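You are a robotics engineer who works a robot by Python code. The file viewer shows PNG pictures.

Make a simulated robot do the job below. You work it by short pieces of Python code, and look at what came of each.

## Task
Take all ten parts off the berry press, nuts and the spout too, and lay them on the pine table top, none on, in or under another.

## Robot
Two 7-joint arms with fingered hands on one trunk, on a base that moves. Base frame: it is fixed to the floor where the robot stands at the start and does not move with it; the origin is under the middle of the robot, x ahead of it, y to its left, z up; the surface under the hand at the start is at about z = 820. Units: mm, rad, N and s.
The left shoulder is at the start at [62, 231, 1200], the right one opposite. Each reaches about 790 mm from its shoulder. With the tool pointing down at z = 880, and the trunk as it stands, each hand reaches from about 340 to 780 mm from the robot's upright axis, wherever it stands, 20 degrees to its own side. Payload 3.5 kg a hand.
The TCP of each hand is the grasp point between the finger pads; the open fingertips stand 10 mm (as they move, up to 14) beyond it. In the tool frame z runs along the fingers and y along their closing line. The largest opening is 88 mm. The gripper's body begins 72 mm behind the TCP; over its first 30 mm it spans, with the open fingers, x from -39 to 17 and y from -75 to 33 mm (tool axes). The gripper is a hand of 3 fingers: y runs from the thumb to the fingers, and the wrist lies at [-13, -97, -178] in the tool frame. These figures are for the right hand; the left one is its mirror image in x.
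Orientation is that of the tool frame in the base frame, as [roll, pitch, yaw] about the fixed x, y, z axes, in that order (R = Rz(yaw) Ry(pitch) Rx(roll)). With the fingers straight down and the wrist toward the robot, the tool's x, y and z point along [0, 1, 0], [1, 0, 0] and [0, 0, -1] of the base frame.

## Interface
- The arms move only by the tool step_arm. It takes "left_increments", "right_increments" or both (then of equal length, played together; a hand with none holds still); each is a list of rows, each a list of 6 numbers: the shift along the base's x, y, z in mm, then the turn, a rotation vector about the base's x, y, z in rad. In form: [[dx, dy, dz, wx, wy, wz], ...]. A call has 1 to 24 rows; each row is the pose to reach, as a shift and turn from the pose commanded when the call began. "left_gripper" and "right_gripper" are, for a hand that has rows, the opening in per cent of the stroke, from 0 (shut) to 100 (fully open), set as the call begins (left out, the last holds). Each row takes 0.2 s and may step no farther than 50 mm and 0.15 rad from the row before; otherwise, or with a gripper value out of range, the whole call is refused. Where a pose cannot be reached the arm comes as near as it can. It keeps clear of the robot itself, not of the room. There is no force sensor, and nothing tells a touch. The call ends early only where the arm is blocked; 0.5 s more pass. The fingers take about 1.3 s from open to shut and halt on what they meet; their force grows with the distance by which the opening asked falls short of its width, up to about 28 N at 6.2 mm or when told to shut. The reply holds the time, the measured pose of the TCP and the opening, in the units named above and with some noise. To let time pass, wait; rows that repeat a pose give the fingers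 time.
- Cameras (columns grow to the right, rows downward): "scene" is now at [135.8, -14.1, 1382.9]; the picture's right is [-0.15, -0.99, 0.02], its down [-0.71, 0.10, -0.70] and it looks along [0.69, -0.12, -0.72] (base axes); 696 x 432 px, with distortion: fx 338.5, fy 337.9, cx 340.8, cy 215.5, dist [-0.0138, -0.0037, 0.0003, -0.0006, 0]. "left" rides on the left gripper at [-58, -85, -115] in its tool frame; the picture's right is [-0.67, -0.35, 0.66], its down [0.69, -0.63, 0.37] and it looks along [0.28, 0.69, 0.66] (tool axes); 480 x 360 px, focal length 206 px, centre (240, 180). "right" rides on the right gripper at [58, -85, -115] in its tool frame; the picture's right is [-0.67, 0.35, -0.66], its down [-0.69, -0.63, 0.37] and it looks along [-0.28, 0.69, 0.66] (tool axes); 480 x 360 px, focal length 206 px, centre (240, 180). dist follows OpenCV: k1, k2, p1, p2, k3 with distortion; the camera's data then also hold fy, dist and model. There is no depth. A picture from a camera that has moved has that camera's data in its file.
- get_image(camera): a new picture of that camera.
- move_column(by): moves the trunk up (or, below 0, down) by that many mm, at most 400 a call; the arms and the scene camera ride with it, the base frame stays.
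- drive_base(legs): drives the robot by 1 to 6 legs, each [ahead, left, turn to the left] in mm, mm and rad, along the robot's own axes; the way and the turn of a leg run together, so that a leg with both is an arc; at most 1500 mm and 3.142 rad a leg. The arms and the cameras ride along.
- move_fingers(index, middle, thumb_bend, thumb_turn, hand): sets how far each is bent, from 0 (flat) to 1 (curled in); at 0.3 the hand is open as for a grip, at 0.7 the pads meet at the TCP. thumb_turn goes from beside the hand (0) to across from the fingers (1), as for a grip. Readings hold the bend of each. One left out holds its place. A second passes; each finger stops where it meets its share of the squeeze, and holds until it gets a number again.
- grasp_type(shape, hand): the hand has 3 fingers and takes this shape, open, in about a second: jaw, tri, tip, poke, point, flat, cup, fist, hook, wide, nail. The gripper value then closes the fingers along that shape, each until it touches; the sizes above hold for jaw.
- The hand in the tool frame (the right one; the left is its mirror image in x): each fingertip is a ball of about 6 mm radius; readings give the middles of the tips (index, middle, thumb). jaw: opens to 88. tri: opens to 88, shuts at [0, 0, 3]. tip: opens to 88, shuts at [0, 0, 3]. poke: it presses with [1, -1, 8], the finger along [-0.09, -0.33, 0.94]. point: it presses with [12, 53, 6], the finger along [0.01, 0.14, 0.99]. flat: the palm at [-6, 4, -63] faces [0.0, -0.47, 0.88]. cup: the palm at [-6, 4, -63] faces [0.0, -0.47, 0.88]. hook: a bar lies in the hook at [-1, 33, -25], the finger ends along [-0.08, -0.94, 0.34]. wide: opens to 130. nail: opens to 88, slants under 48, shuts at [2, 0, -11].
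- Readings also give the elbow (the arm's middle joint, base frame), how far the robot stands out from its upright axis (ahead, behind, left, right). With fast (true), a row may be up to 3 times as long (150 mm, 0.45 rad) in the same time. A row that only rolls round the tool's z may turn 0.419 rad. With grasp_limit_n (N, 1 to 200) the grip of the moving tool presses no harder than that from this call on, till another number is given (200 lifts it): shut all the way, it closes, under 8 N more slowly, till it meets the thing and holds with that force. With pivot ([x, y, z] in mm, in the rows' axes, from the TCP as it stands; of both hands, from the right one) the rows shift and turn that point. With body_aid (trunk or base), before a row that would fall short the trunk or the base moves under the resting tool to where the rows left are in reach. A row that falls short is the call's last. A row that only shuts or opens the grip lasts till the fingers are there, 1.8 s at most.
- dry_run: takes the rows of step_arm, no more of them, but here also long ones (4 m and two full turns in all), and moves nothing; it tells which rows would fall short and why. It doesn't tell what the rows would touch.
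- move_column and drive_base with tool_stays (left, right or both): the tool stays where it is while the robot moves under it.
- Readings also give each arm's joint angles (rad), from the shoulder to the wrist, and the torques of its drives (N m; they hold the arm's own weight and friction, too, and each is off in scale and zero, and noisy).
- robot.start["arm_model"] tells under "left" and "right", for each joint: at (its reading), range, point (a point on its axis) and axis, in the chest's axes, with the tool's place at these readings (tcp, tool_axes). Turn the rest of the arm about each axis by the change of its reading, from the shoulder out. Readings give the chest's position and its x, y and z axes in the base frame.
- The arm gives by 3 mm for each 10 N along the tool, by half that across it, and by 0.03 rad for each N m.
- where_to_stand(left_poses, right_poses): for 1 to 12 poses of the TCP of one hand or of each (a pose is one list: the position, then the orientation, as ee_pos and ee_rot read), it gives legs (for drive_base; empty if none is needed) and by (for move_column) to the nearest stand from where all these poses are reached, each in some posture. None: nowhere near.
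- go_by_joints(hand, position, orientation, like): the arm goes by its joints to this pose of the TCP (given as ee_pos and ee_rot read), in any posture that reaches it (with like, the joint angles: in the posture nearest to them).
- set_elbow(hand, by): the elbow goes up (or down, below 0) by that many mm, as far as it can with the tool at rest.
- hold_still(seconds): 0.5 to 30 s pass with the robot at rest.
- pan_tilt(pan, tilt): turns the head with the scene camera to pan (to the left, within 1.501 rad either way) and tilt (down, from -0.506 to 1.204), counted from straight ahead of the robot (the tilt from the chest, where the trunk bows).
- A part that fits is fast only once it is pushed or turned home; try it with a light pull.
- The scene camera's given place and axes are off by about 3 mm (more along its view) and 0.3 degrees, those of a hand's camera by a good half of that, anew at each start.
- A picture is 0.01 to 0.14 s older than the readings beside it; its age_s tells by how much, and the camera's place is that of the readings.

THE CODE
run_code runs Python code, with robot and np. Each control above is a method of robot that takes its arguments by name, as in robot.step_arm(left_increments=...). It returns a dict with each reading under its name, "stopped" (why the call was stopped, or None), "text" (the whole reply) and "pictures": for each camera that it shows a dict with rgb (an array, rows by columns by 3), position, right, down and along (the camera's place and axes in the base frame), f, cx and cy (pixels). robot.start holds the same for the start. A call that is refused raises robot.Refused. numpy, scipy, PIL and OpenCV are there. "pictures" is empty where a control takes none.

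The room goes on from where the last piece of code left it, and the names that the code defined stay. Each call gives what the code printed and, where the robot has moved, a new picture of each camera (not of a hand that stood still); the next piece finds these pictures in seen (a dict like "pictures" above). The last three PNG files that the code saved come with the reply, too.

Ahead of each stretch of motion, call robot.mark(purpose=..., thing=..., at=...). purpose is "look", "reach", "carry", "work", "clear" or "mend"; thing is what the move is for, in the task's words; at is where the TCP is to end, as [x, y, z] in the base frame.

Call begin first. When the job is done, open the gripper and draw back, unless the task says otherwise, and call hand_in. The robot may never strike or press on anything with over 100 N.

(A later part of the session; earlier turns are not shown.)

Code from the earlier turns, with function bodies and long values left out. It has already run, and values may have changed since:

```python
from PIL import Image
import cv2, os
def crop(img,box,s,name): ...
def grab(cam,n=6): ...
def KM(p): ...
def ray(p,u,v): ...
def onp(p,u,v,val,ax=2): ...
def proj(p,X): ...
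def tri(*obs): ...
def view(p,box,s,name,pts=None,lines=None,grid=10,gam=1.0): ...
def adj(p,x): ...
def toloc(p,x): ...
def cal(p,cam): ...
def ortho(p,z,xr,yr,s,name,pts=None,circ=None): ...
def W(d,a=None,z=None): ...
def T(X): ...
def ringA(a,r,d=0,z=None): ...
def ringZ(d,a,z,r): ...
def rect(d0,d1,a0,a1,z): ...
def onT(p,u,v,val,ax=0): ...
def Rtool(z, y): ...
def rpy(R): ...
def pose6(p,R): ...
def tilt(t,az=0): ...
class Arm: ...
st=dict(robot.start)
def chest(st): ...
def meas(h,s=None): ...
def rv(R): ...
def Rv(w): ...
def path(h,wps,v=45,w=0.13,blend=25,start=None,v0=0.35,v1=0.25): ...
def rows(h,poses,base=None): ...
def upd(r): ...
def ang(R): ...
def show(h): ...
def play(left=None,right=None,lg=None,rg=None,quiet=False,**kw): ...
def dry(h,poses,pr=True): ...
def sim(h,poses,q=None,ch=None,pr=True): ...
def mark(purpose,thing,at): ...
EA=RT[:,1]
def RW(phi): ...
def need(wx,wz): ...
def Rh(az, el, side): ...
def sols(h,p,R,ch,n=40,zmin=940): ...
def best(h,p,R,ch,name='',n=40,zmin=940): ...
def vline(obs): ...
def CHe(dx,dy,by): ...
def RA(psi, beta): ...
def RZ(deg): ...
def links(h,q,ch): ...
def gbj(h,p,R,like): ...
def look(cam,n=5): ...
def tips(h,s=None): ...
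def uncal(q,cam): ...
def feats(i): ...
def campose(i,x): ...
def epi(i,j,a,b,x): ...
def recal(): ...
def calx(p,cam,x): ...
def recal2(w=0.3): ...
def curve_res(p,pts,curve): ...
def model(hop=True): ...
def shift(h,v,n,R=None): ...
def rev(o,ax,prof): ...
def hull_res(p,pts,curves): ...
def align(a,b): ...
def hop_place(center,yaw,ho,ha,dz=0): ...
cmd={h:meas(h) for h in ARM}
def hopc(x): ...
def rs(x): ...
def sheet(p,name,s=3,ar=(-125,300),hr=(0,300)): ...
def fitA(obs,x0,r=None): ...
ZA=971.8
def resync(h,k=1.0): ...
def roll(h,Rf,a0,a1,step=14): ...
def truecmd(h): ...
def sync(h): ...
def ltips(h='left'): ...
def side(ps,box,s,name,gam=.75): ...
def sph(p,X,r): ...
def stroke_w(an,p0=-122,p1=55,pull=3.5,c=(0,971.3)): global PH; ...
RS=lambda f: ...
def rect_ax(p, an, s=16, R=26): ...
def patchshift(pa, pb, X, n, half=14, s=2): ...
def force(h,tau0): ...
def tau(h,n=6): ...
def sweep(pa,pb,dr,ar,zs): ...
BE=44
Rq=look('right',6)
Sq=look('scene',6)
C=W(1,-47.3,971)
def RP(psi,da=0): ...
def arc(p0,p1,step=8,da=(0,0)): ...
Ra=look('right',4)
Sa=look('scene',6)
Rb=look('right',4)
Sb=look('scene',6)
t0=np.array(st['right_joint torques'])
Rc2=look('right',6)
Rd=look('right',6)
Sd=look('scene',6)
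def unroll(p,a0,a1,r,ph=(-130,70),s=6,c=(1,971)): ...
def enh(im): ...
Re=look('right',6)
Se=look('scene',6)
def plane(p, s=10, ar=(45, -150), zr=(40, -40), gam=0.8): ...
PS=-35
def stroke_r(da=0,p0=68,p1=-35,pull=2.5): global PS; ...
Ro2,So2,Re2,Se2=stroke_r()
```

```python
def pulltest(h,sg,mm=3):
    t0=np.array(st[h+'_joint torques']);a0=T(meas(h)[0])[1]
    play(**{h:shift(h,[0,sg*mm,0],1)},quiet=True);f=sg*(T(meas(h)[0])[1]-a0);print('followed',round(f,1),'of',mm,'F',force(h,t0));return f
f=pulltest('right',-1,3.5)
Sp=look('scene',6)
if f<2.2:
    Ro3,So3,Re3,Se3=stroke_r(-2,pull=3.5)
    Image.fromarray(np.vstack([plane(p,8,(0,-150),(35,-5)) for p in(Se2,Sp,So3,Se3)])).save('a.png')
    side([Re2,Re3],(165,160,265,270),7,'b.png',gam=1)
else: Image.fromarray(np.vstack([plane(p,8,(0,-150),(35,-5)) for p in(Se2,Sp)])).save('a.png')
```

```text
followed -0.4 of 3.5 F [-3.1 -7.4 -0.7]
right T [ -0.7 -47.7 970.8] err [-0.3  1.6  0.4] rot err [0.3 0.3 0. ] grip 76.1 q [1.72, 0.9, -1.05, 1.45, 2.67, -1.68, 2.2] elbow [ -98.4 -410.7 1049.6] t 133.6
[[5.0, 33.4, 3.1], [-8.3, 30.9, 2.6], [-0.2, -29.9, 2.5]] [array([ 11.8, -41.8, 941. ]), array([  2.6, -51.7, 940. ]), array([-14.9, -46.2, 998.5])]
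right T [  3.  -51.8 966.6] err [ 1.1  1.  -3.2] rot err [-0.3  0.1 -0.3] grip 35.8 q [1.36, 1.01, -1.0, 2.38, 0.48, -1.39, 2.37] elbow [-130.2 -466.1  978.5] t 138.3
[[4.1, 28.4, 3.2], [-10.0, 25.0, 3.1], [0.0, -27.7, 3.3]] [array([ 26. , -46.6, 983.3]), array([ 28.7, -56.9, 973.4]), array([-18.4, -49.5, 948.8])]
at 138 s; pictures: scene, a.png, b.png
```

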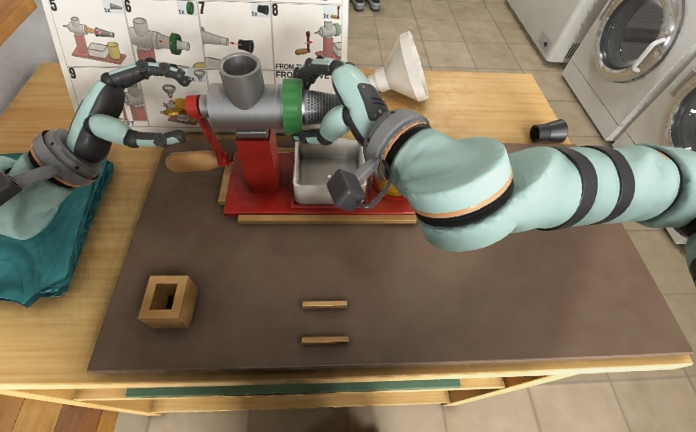

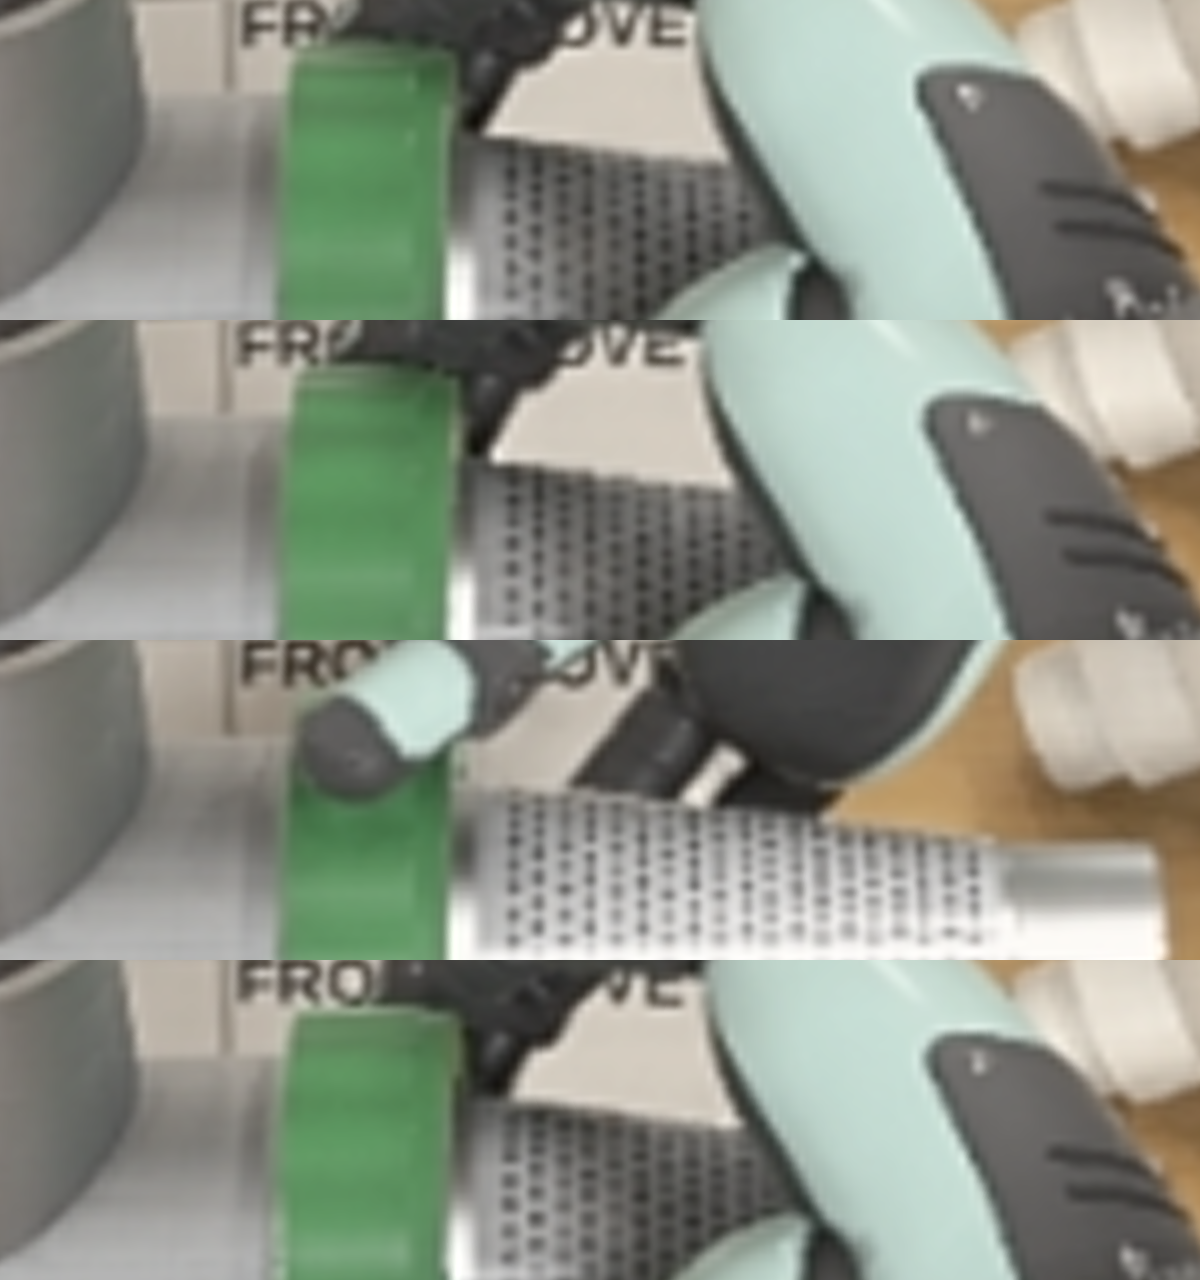

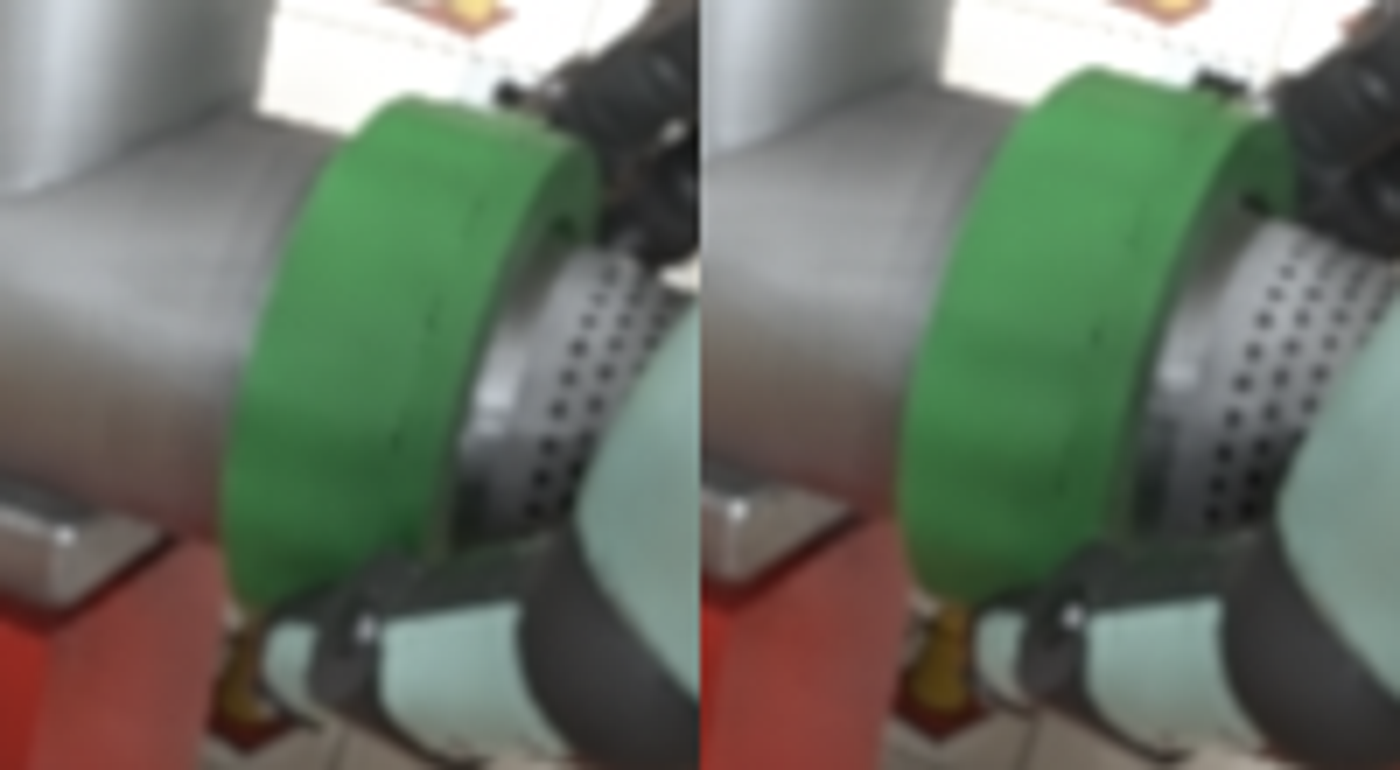

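```python
f=pulltest('right',-1,3)
imgs=[Se3];adv=3.0
for k in range(1):
    if f>=2: break
    Ro3,So3,Re3,Se3=stroke_r(-adv,pull=3);adv+=1.1
    f=pulltest('right',-1,3.5);imgs+=[So3,look('scene',6)]
Image.fromarray(np.vstack([plane(p,8,(0,-150),(35,-5)) for p in imgs])).save('a.png')
```

```text
followed -0.2 of 3 F [-1.8 -4.4 -0.2]
right T [  1.4 -49.1 971.3] err [1.8 1.2 0.9] rot err [0.2 0.  0.1] grip 76.9 q [1.73, 0.9, -1.06, 1.45, 2.68, -1.68, 2.19] elbow [ -97.7 -410.7 1054.3] t 142.5
[[4.8, 31.4, 3.0], [-9.8, 29.6, 2.4], [0.3, -32.2, 3.1]] [array([ 14. , -43.6, 943. ]), array([  4.3, -54.6, 941. ]), array([ -13. ,  -47. , 1000.6])]
right T [  1.7 -53.3 969.6] err [-0.2 -0.  -0.2] rot err [ 0.2 -0.  -0.1] grip 36.3 q [1.38, 1.02, -1.02, 2.39, 0.47, -1.39, 2.4] elbow [-130.7 -471.3  985.5] t 147.4
[[5.4, 29.7, 3.8], [-10.0, 25.3, 4.1], [1.0, -29.0, 2.4]] [array([ 25.4, -46.9, 987.5]), array([ 28.1, -57.8, 976. ]), array([-21.5, -50.8, 952.1])]
followed 0.4 of 3.5 F [ -3.3 -10.1   1.5]
at 148 s; pictures: scene, a.png
```

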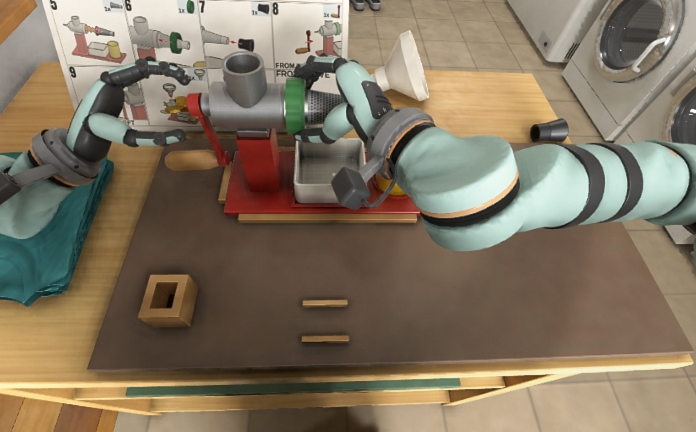

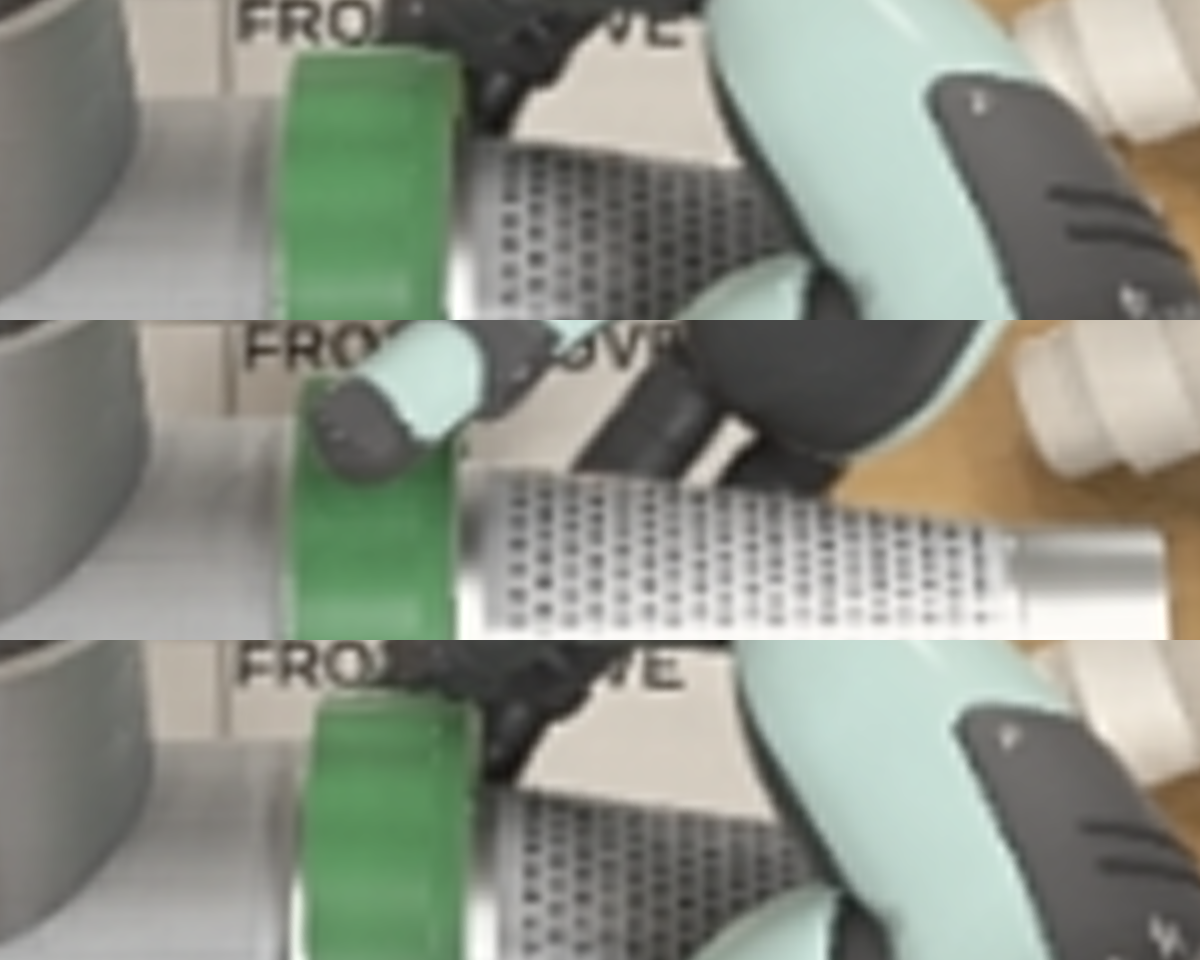

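```python
def stroke_r(da=0,p0=68,p1=-38,pull=6):
    global PS
    mark('work','ring nut',C+da*EA)
    play(right=[RP(PS,da)]*2+arc(PS,p0,8.3,(da,da)),rg=86,quiet=True)
    play(right=[cmd['right']]*2,rg=0,quiet=True);ltips('right');a0=T(meas('right')[0])[1]
    w=arc(p0,p1,8.2,(da,da-2.2))+[RP(p1,da-pull)]
    play(right=w,quiet=True);show('right');ltips('right');PS=p1
    e=(meas('right')[0]-cmd['right'][0])@EA;print('moved',round(a0-T(meas('right')[0])[1],1),'lag',round(e,1));return e
imgs=[];adv=4.2
for k in range(3):
    e=stroke_r(-adv-.5);adv+=1.15;imgs.append(look('scene',5))
    if e<1.6: break
Image.fromarray(np.vstack([plane(p,8,(0,-150),(35,-5)) for p in imgs])).save('a.png')
```

```text
[[6.1, 32.7, 3.1], [-9.0, 29.0, 3.1], [-0.2, -31.5, 3.6]] [array([ 14.1, -45.8, 939.6]), array([  3. , -56.6, 939.1]), array([-14.2, -49.9, 997.4])]
right T [  4.1 -54.7 969.4] err [ 2.2  3.3 -0.4] rot err [-0.3 -0.1 -0.2] grip 36.7 q [1.38, 1.04, -1.05, 2.4, 0.39, -1.38, 2.4] elbow [-132.3 -475.8  985.3] t 157.4
[[3.7, 28.7, 3.5], [-10.8, 24.0, 4.4], [0.7, -30.0, 2.6]] [array([ 26.7, -49.6, 987.1]), array([ 29.6, -59.4, 975.9]), array([-18.6, -52.4, 949.8])]
moved 2.4 lag 3.3
[[5.1, 34.0, 2.9], [-10.3, 30.3, 3.6], [0.2, -29.8, 3.1]] [array([ 12.7, -47.9, 941. ]), array([  0.9, -58.4, 940.2]), array([-14.5, -51.3, 998.9])]
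right T [  0.7 -55.2 969.4] err [-1.3  4.  -0.4] rot err [ 0.2  0.1 -0.1] grip 37.5 q [1.39, 1.05, -1.05, 2.4, 0.4, -1.38, 2.42] elbow [-130.  -476.6  984.2] t 165.7
[[5.9, 31.1, 4.3], [-9.6, 26.7, 4.6], [0.9, -28.5, 2.5]] [array([ 24.6, -48.1, 989.3]), array([ 27.9, -59. , 977.9]), array([-21.1, -52.6, 951. ])]
moved 1.6 lag 4.0
[[4.5, 33.4, 3.3], [-10.1, 30.6, 3.0], [-0.7, -31.3, 3.2]] [array([ 13. , -50. , 941.1]), array([  2.8, -60.7, 939.9]), array([-14.7, -53.9, 999.6])]
right T [  3.6 -57.3 969.1] err [ 1.7  3.  -0.7] rot err [-0.1  0.2 -0.1] grip 37.0 q [1.4, 1.06, -1.07, 2.4, 0.39, -1.37, 2.44] elbow [-132.1 -477.9  991.2] t 174.2
[[5.8, 30.0, 2.4], [-9.4, 26.3, 2.7], [0.0, -28.4, 3.1]] [array([ 25.9, -51.5, 989.3]), array([ 29.6, -62.3, 978.6]), array([-17.4, -55.2, 949.9])]
moved 1.8 lag 3.0
at 174 s; pictures: scene, right, a.png
```

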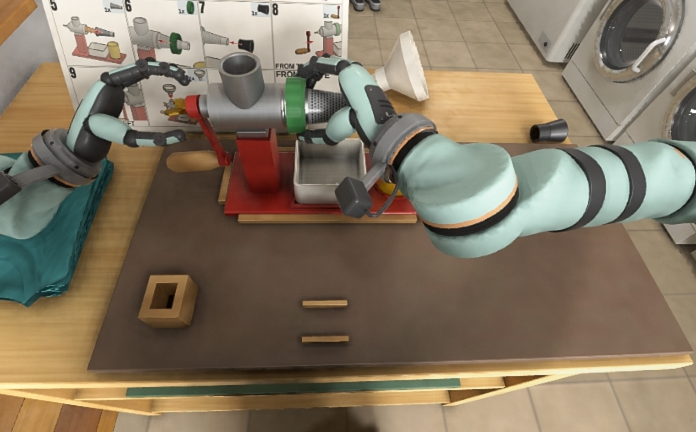

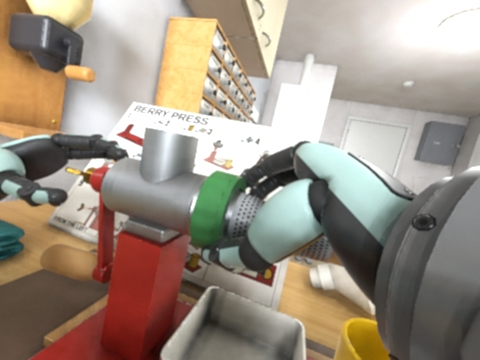

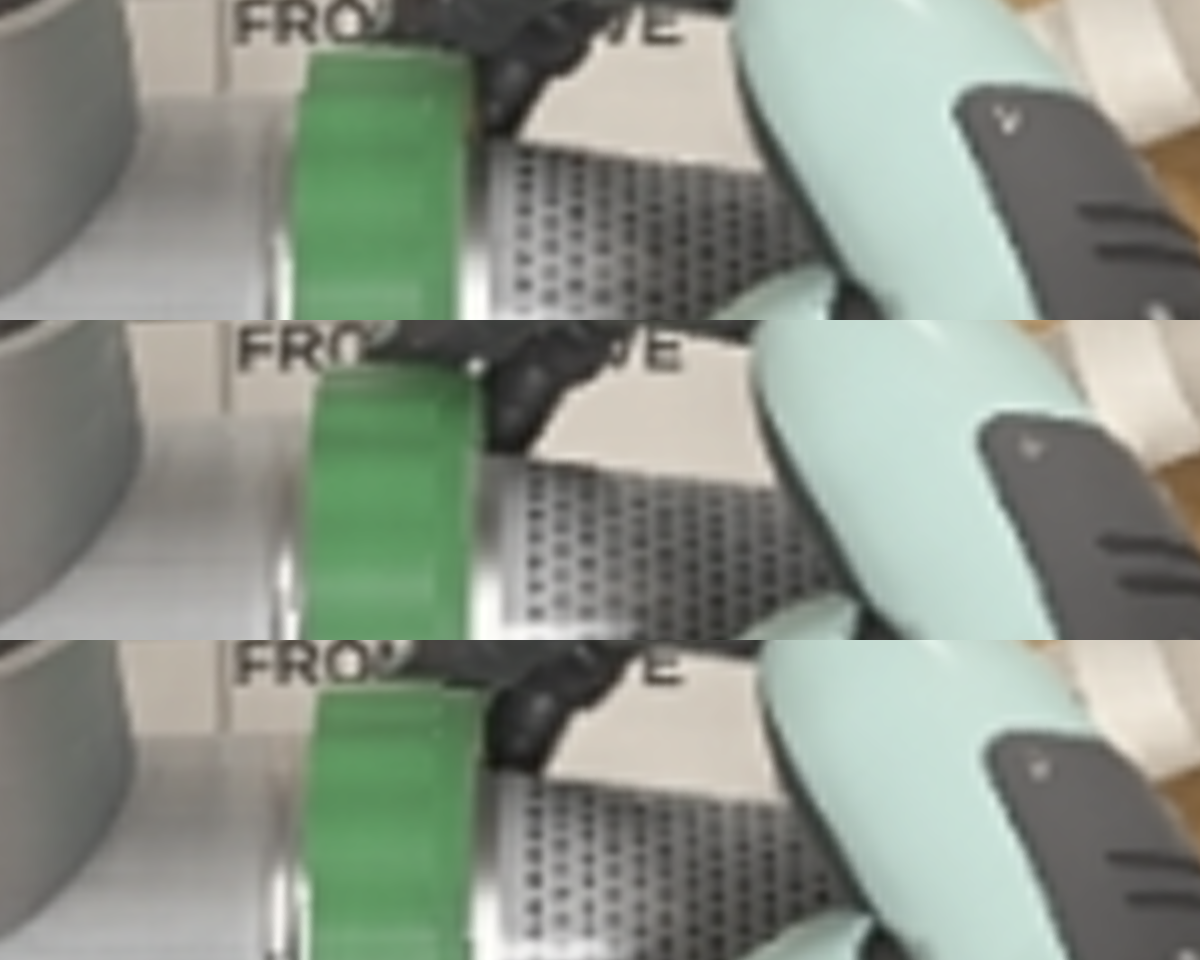

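```python
imgs=[];adv=6.6
for k in range(3):
    e=stroke_r(-adv,p0=74,p1=-54);adv+=1.05;imgs.append(look('scene',5))
    if e<1.6 or T(st['right_elbow'])[2]<925: break
Image.fromarray(np.vstack([plane(p,8,(0,-150),(35,-5)) for p in imgs])).save('a.png')
```

```text
[[6.0, 33.3, 2.4], [-9.5, 30.9, 3.1], [0.2, -29.7, 3.6]] [array([ 12. , -47.6, 939.9]), array([  0.4, -58.2, 939.1]), array([-10.2, -50.9, 999.1])]
right T [  3.7 -58.9 968.3] err [ 1.5  1.  -1.8] rot err [-0.2  0.1 -0.2] grip 33.7 q [1.31, 1.03, -1.14, 2.39, -0.05, -1.33, 2.41] elbow [-138.8 -476.4  965.2] t 183.8
[[4.8, 28.9, 3.2], [-9.6, 23.5, 3.3], [-0.8, -26.3, 2.7]] [array([ 19.9, -53.3, 992.3]), array([ 24.8, -63.6, 982. ]), array([ -9.7, -57.6, 945.6])]
moved 5.4 lag 1.0
at 184 s; pictures: scene, right, a.png
```

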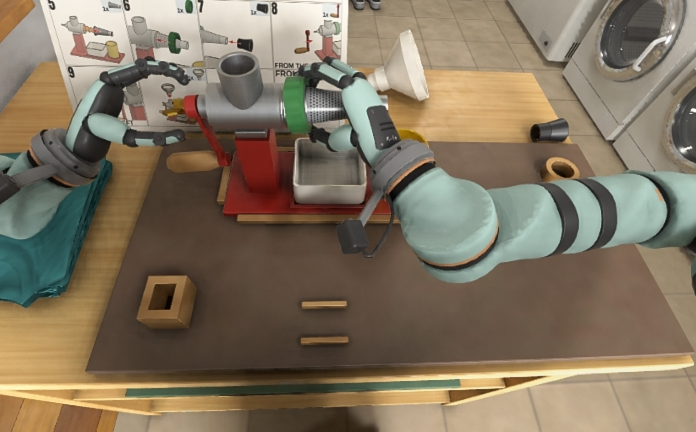

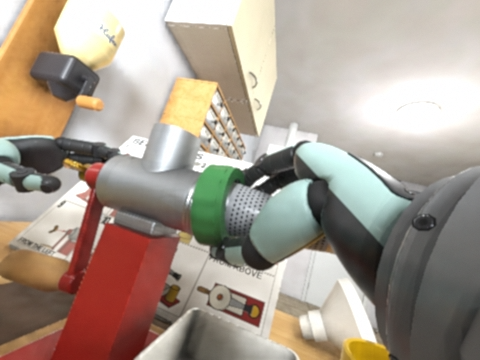

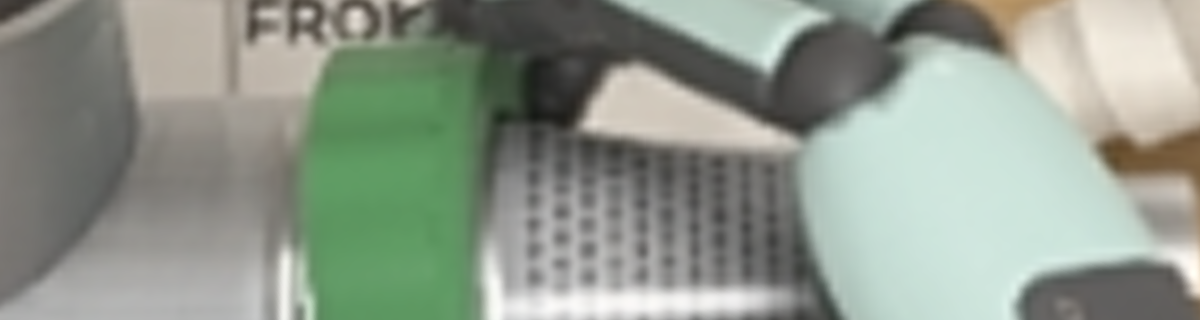

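```python
Sa=look('scene',8);Ra=look('right',8);La=look('left',6)
view(Sa,(255,40,415,170),8,'a.png',pts=tips('right'),gam=.75);view(Ra,(160,140,300,290),8,'b.png',pts=tips('right'),gam=.75);view(La,(300,200,420,310),9,'c.png',pts=tips('right'),gam=.7)
```

```text
at 184 s; pictures: a.png, b.png, c.png
```

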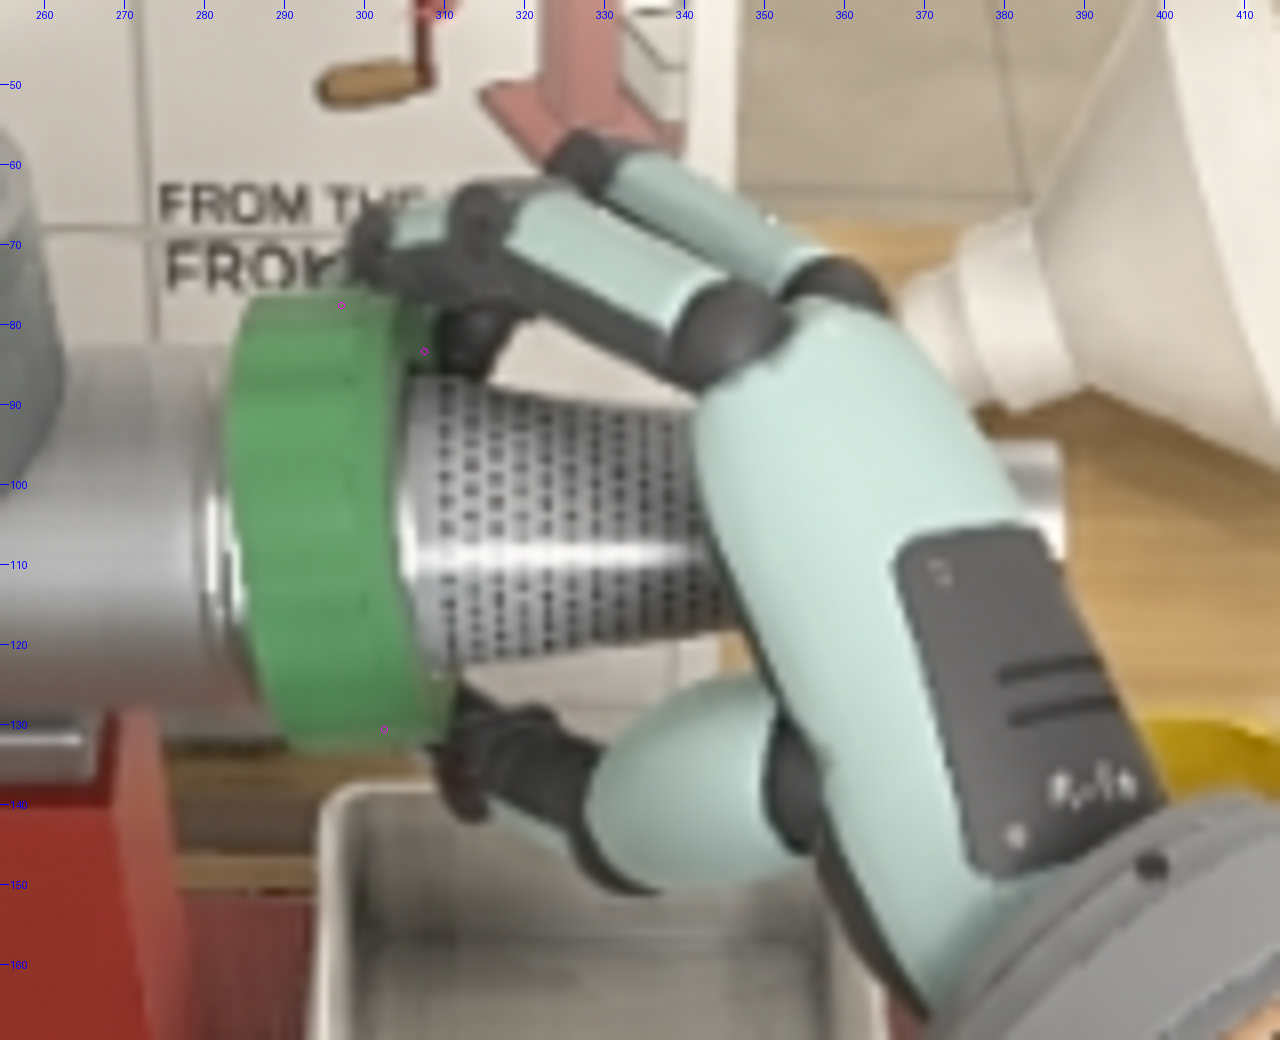

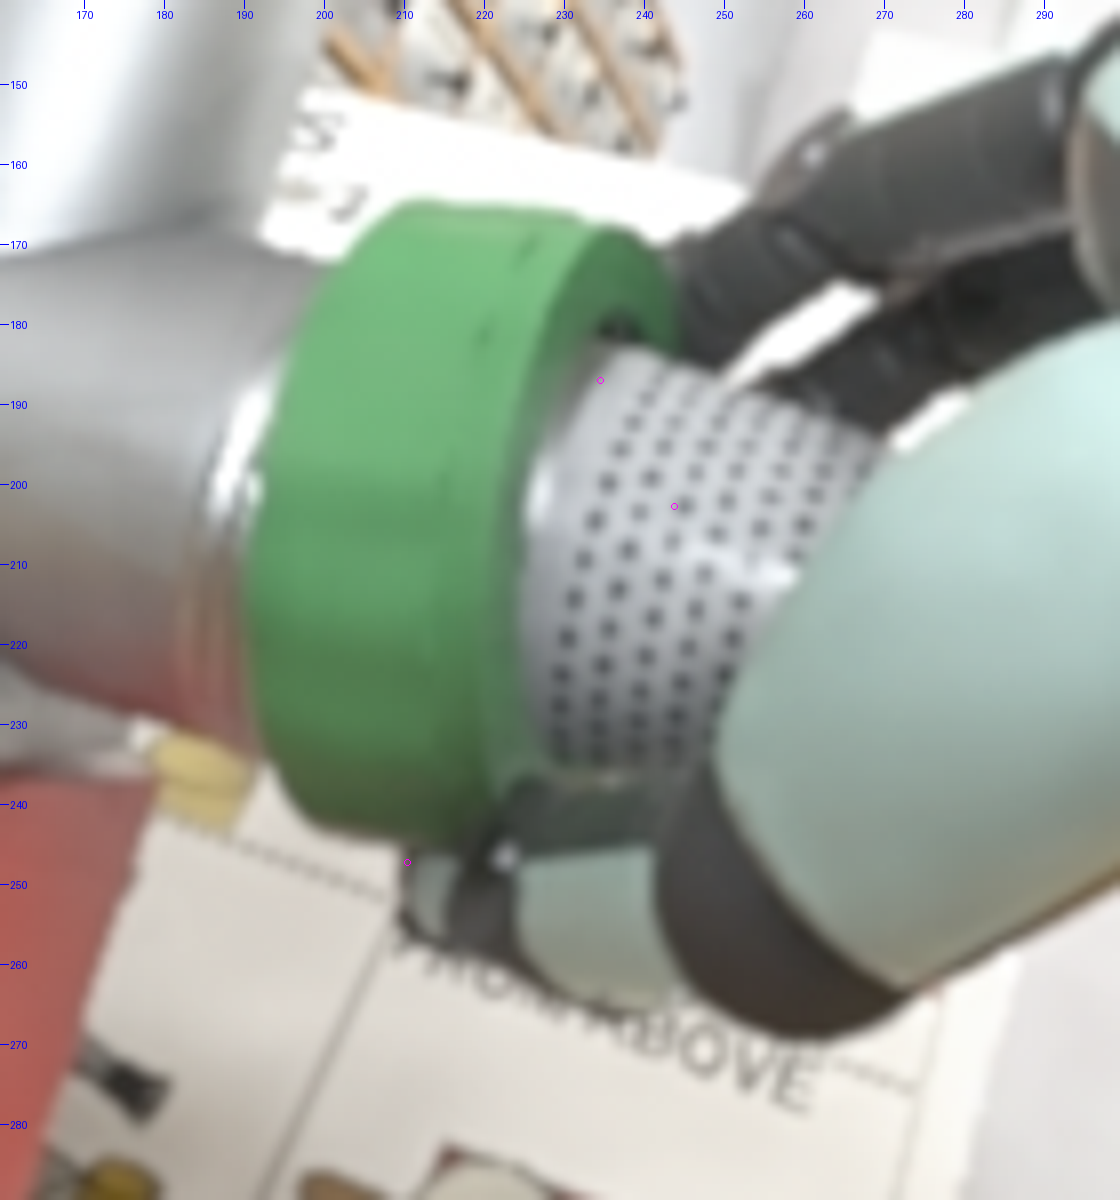

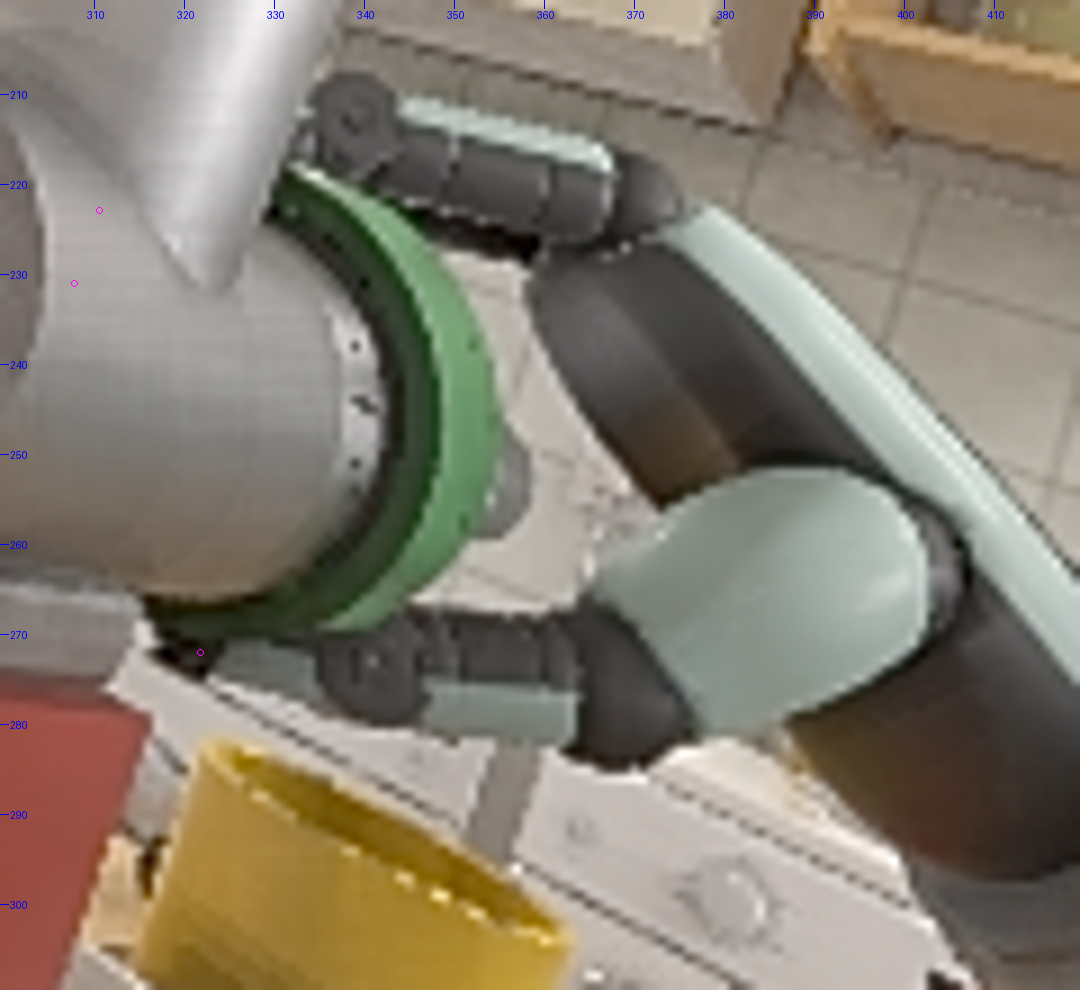

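```python
import inspect
S0=look('scene',6);R0p=look('right',6);L0p=look('left',4)
show('right');print([T(x).round(1) for x in tips('right')])
print(proj(S0,W(np.array([[0,-50,ZA],[0,-150,ZA],[0,80,ZA]]))))
Image.fromarray(S0['rgb']).resize((1392,864),Image.BICUBIC).save('s.png')
view(R0p,(0,0,480,360),2.5,'r.png',grid=40,gam=.8)
```

```text
right T [  3.7 -58.9 968.3] err [ 1.5  1.  -1.8] rot err [-0.2  0.1 -0.2] grip 33.7 q [1.31, 1.03, -1.14, 2.39, -0.05, -1.33, 2.41] elbow [-138.8 -476.4  965.2] t 183.8
[array([ 19.9, -53.3, 992.3]), array([ 24.8, -63.6, 982. ]), array([ -9.7, -57.6, 945.6])]
[[294.5 105.8]
 [387.  107.5]
 [170.4 103.8]]
at 184 s; pictures: s.png, r.png
```

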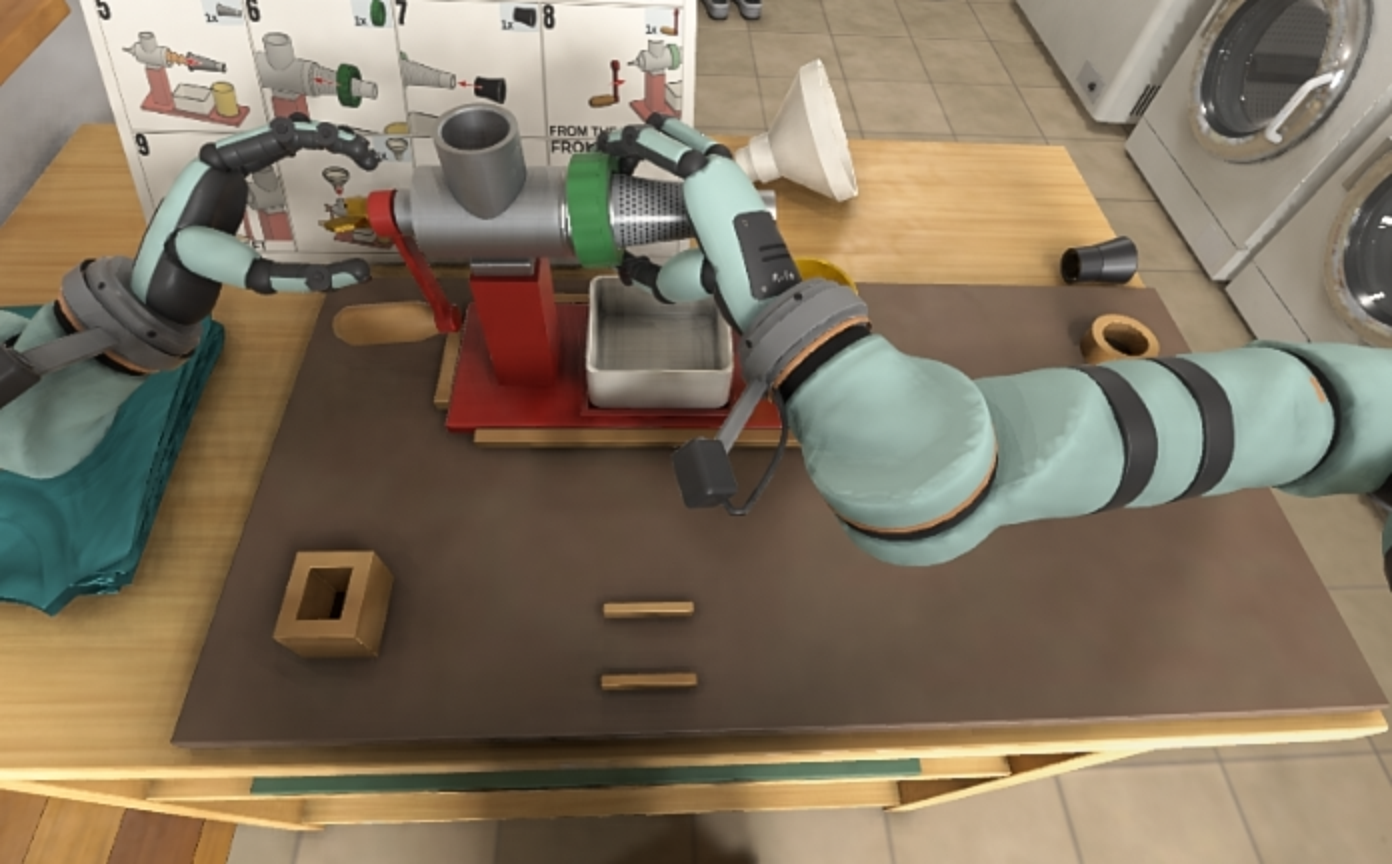

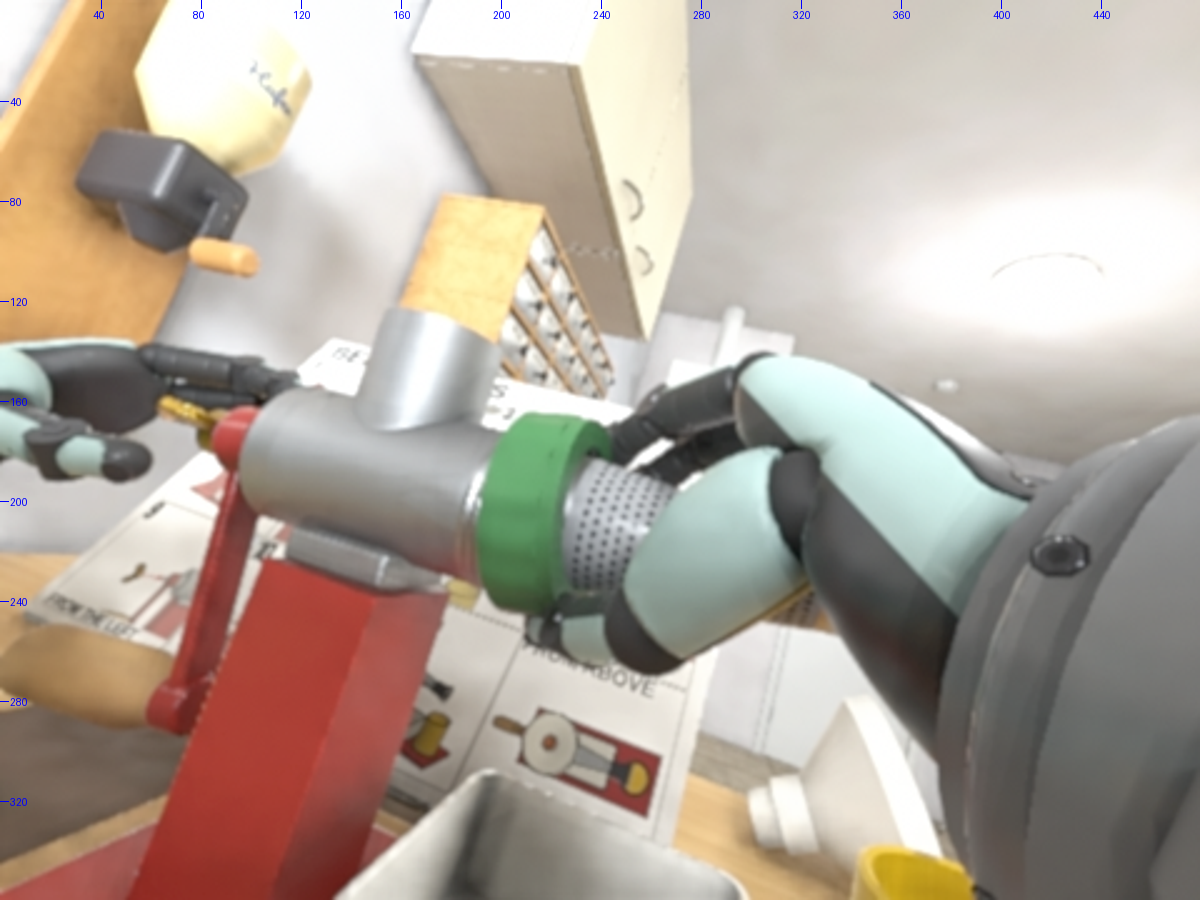

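```python
tp=np.array(tips('right'))
view(S0,(255,45,400,165),8,'s.png',pts=tp,lines=[ringA(-37,29),ringA(-55,29)],gam=.7)
view(R0p,(170,140,310,280),8,'r.png',pts=tp,lines=[ringA(-37,29),ringA(-55,29)],gam=.7)
view(L0p,(0,0,480,360),2.5,'l.png',grid=40,gam=.8)
print(st['right_fingertips'],{k:v for k,v in st.items() if 'right' in k})
print(C,T(C),BE)
```

```text
[[4.8, 28.9, 3.2], [-9.6, 23.5, 3.3], [-0.8, -26.3, 2.7]] {'right_ee_pos': [565.9, -114.0, 968.3], 'right_ee_rot': [2.055, -0.419, 2.117], 'right_grip_width': 33.7, 'right_shape': 'jaw', 'right_bend': [0.49, 0.54, 0.6, 1.0], 'right_fingertips': [[4.8, 28.9, 3.2], [-9.6, 23.5, 3.3], [-0.8, -26.3, 2.7]], 'right_joint angles': [1.307, 1.033, -1.141, 2.388, -0.047, -1.333, 2.412], 'right_joint torques': [10.61, 5.0, 4.77, 4.53, -2.14, 0.34, 0.03], 'right_elbow': [377.7, -513.0, 965.2], "right joints allow a turn about the tool's z of": [1.571, -1.222], 'stopped in row 6 (right hand)': 'the arm was blocked; the commanded pose is now the measured one'}
[ 564.5 -102.1  971. ] [  1.  -47.3 971. ] 44
at 184 s; pictures: s.png, r.png, l.png
```

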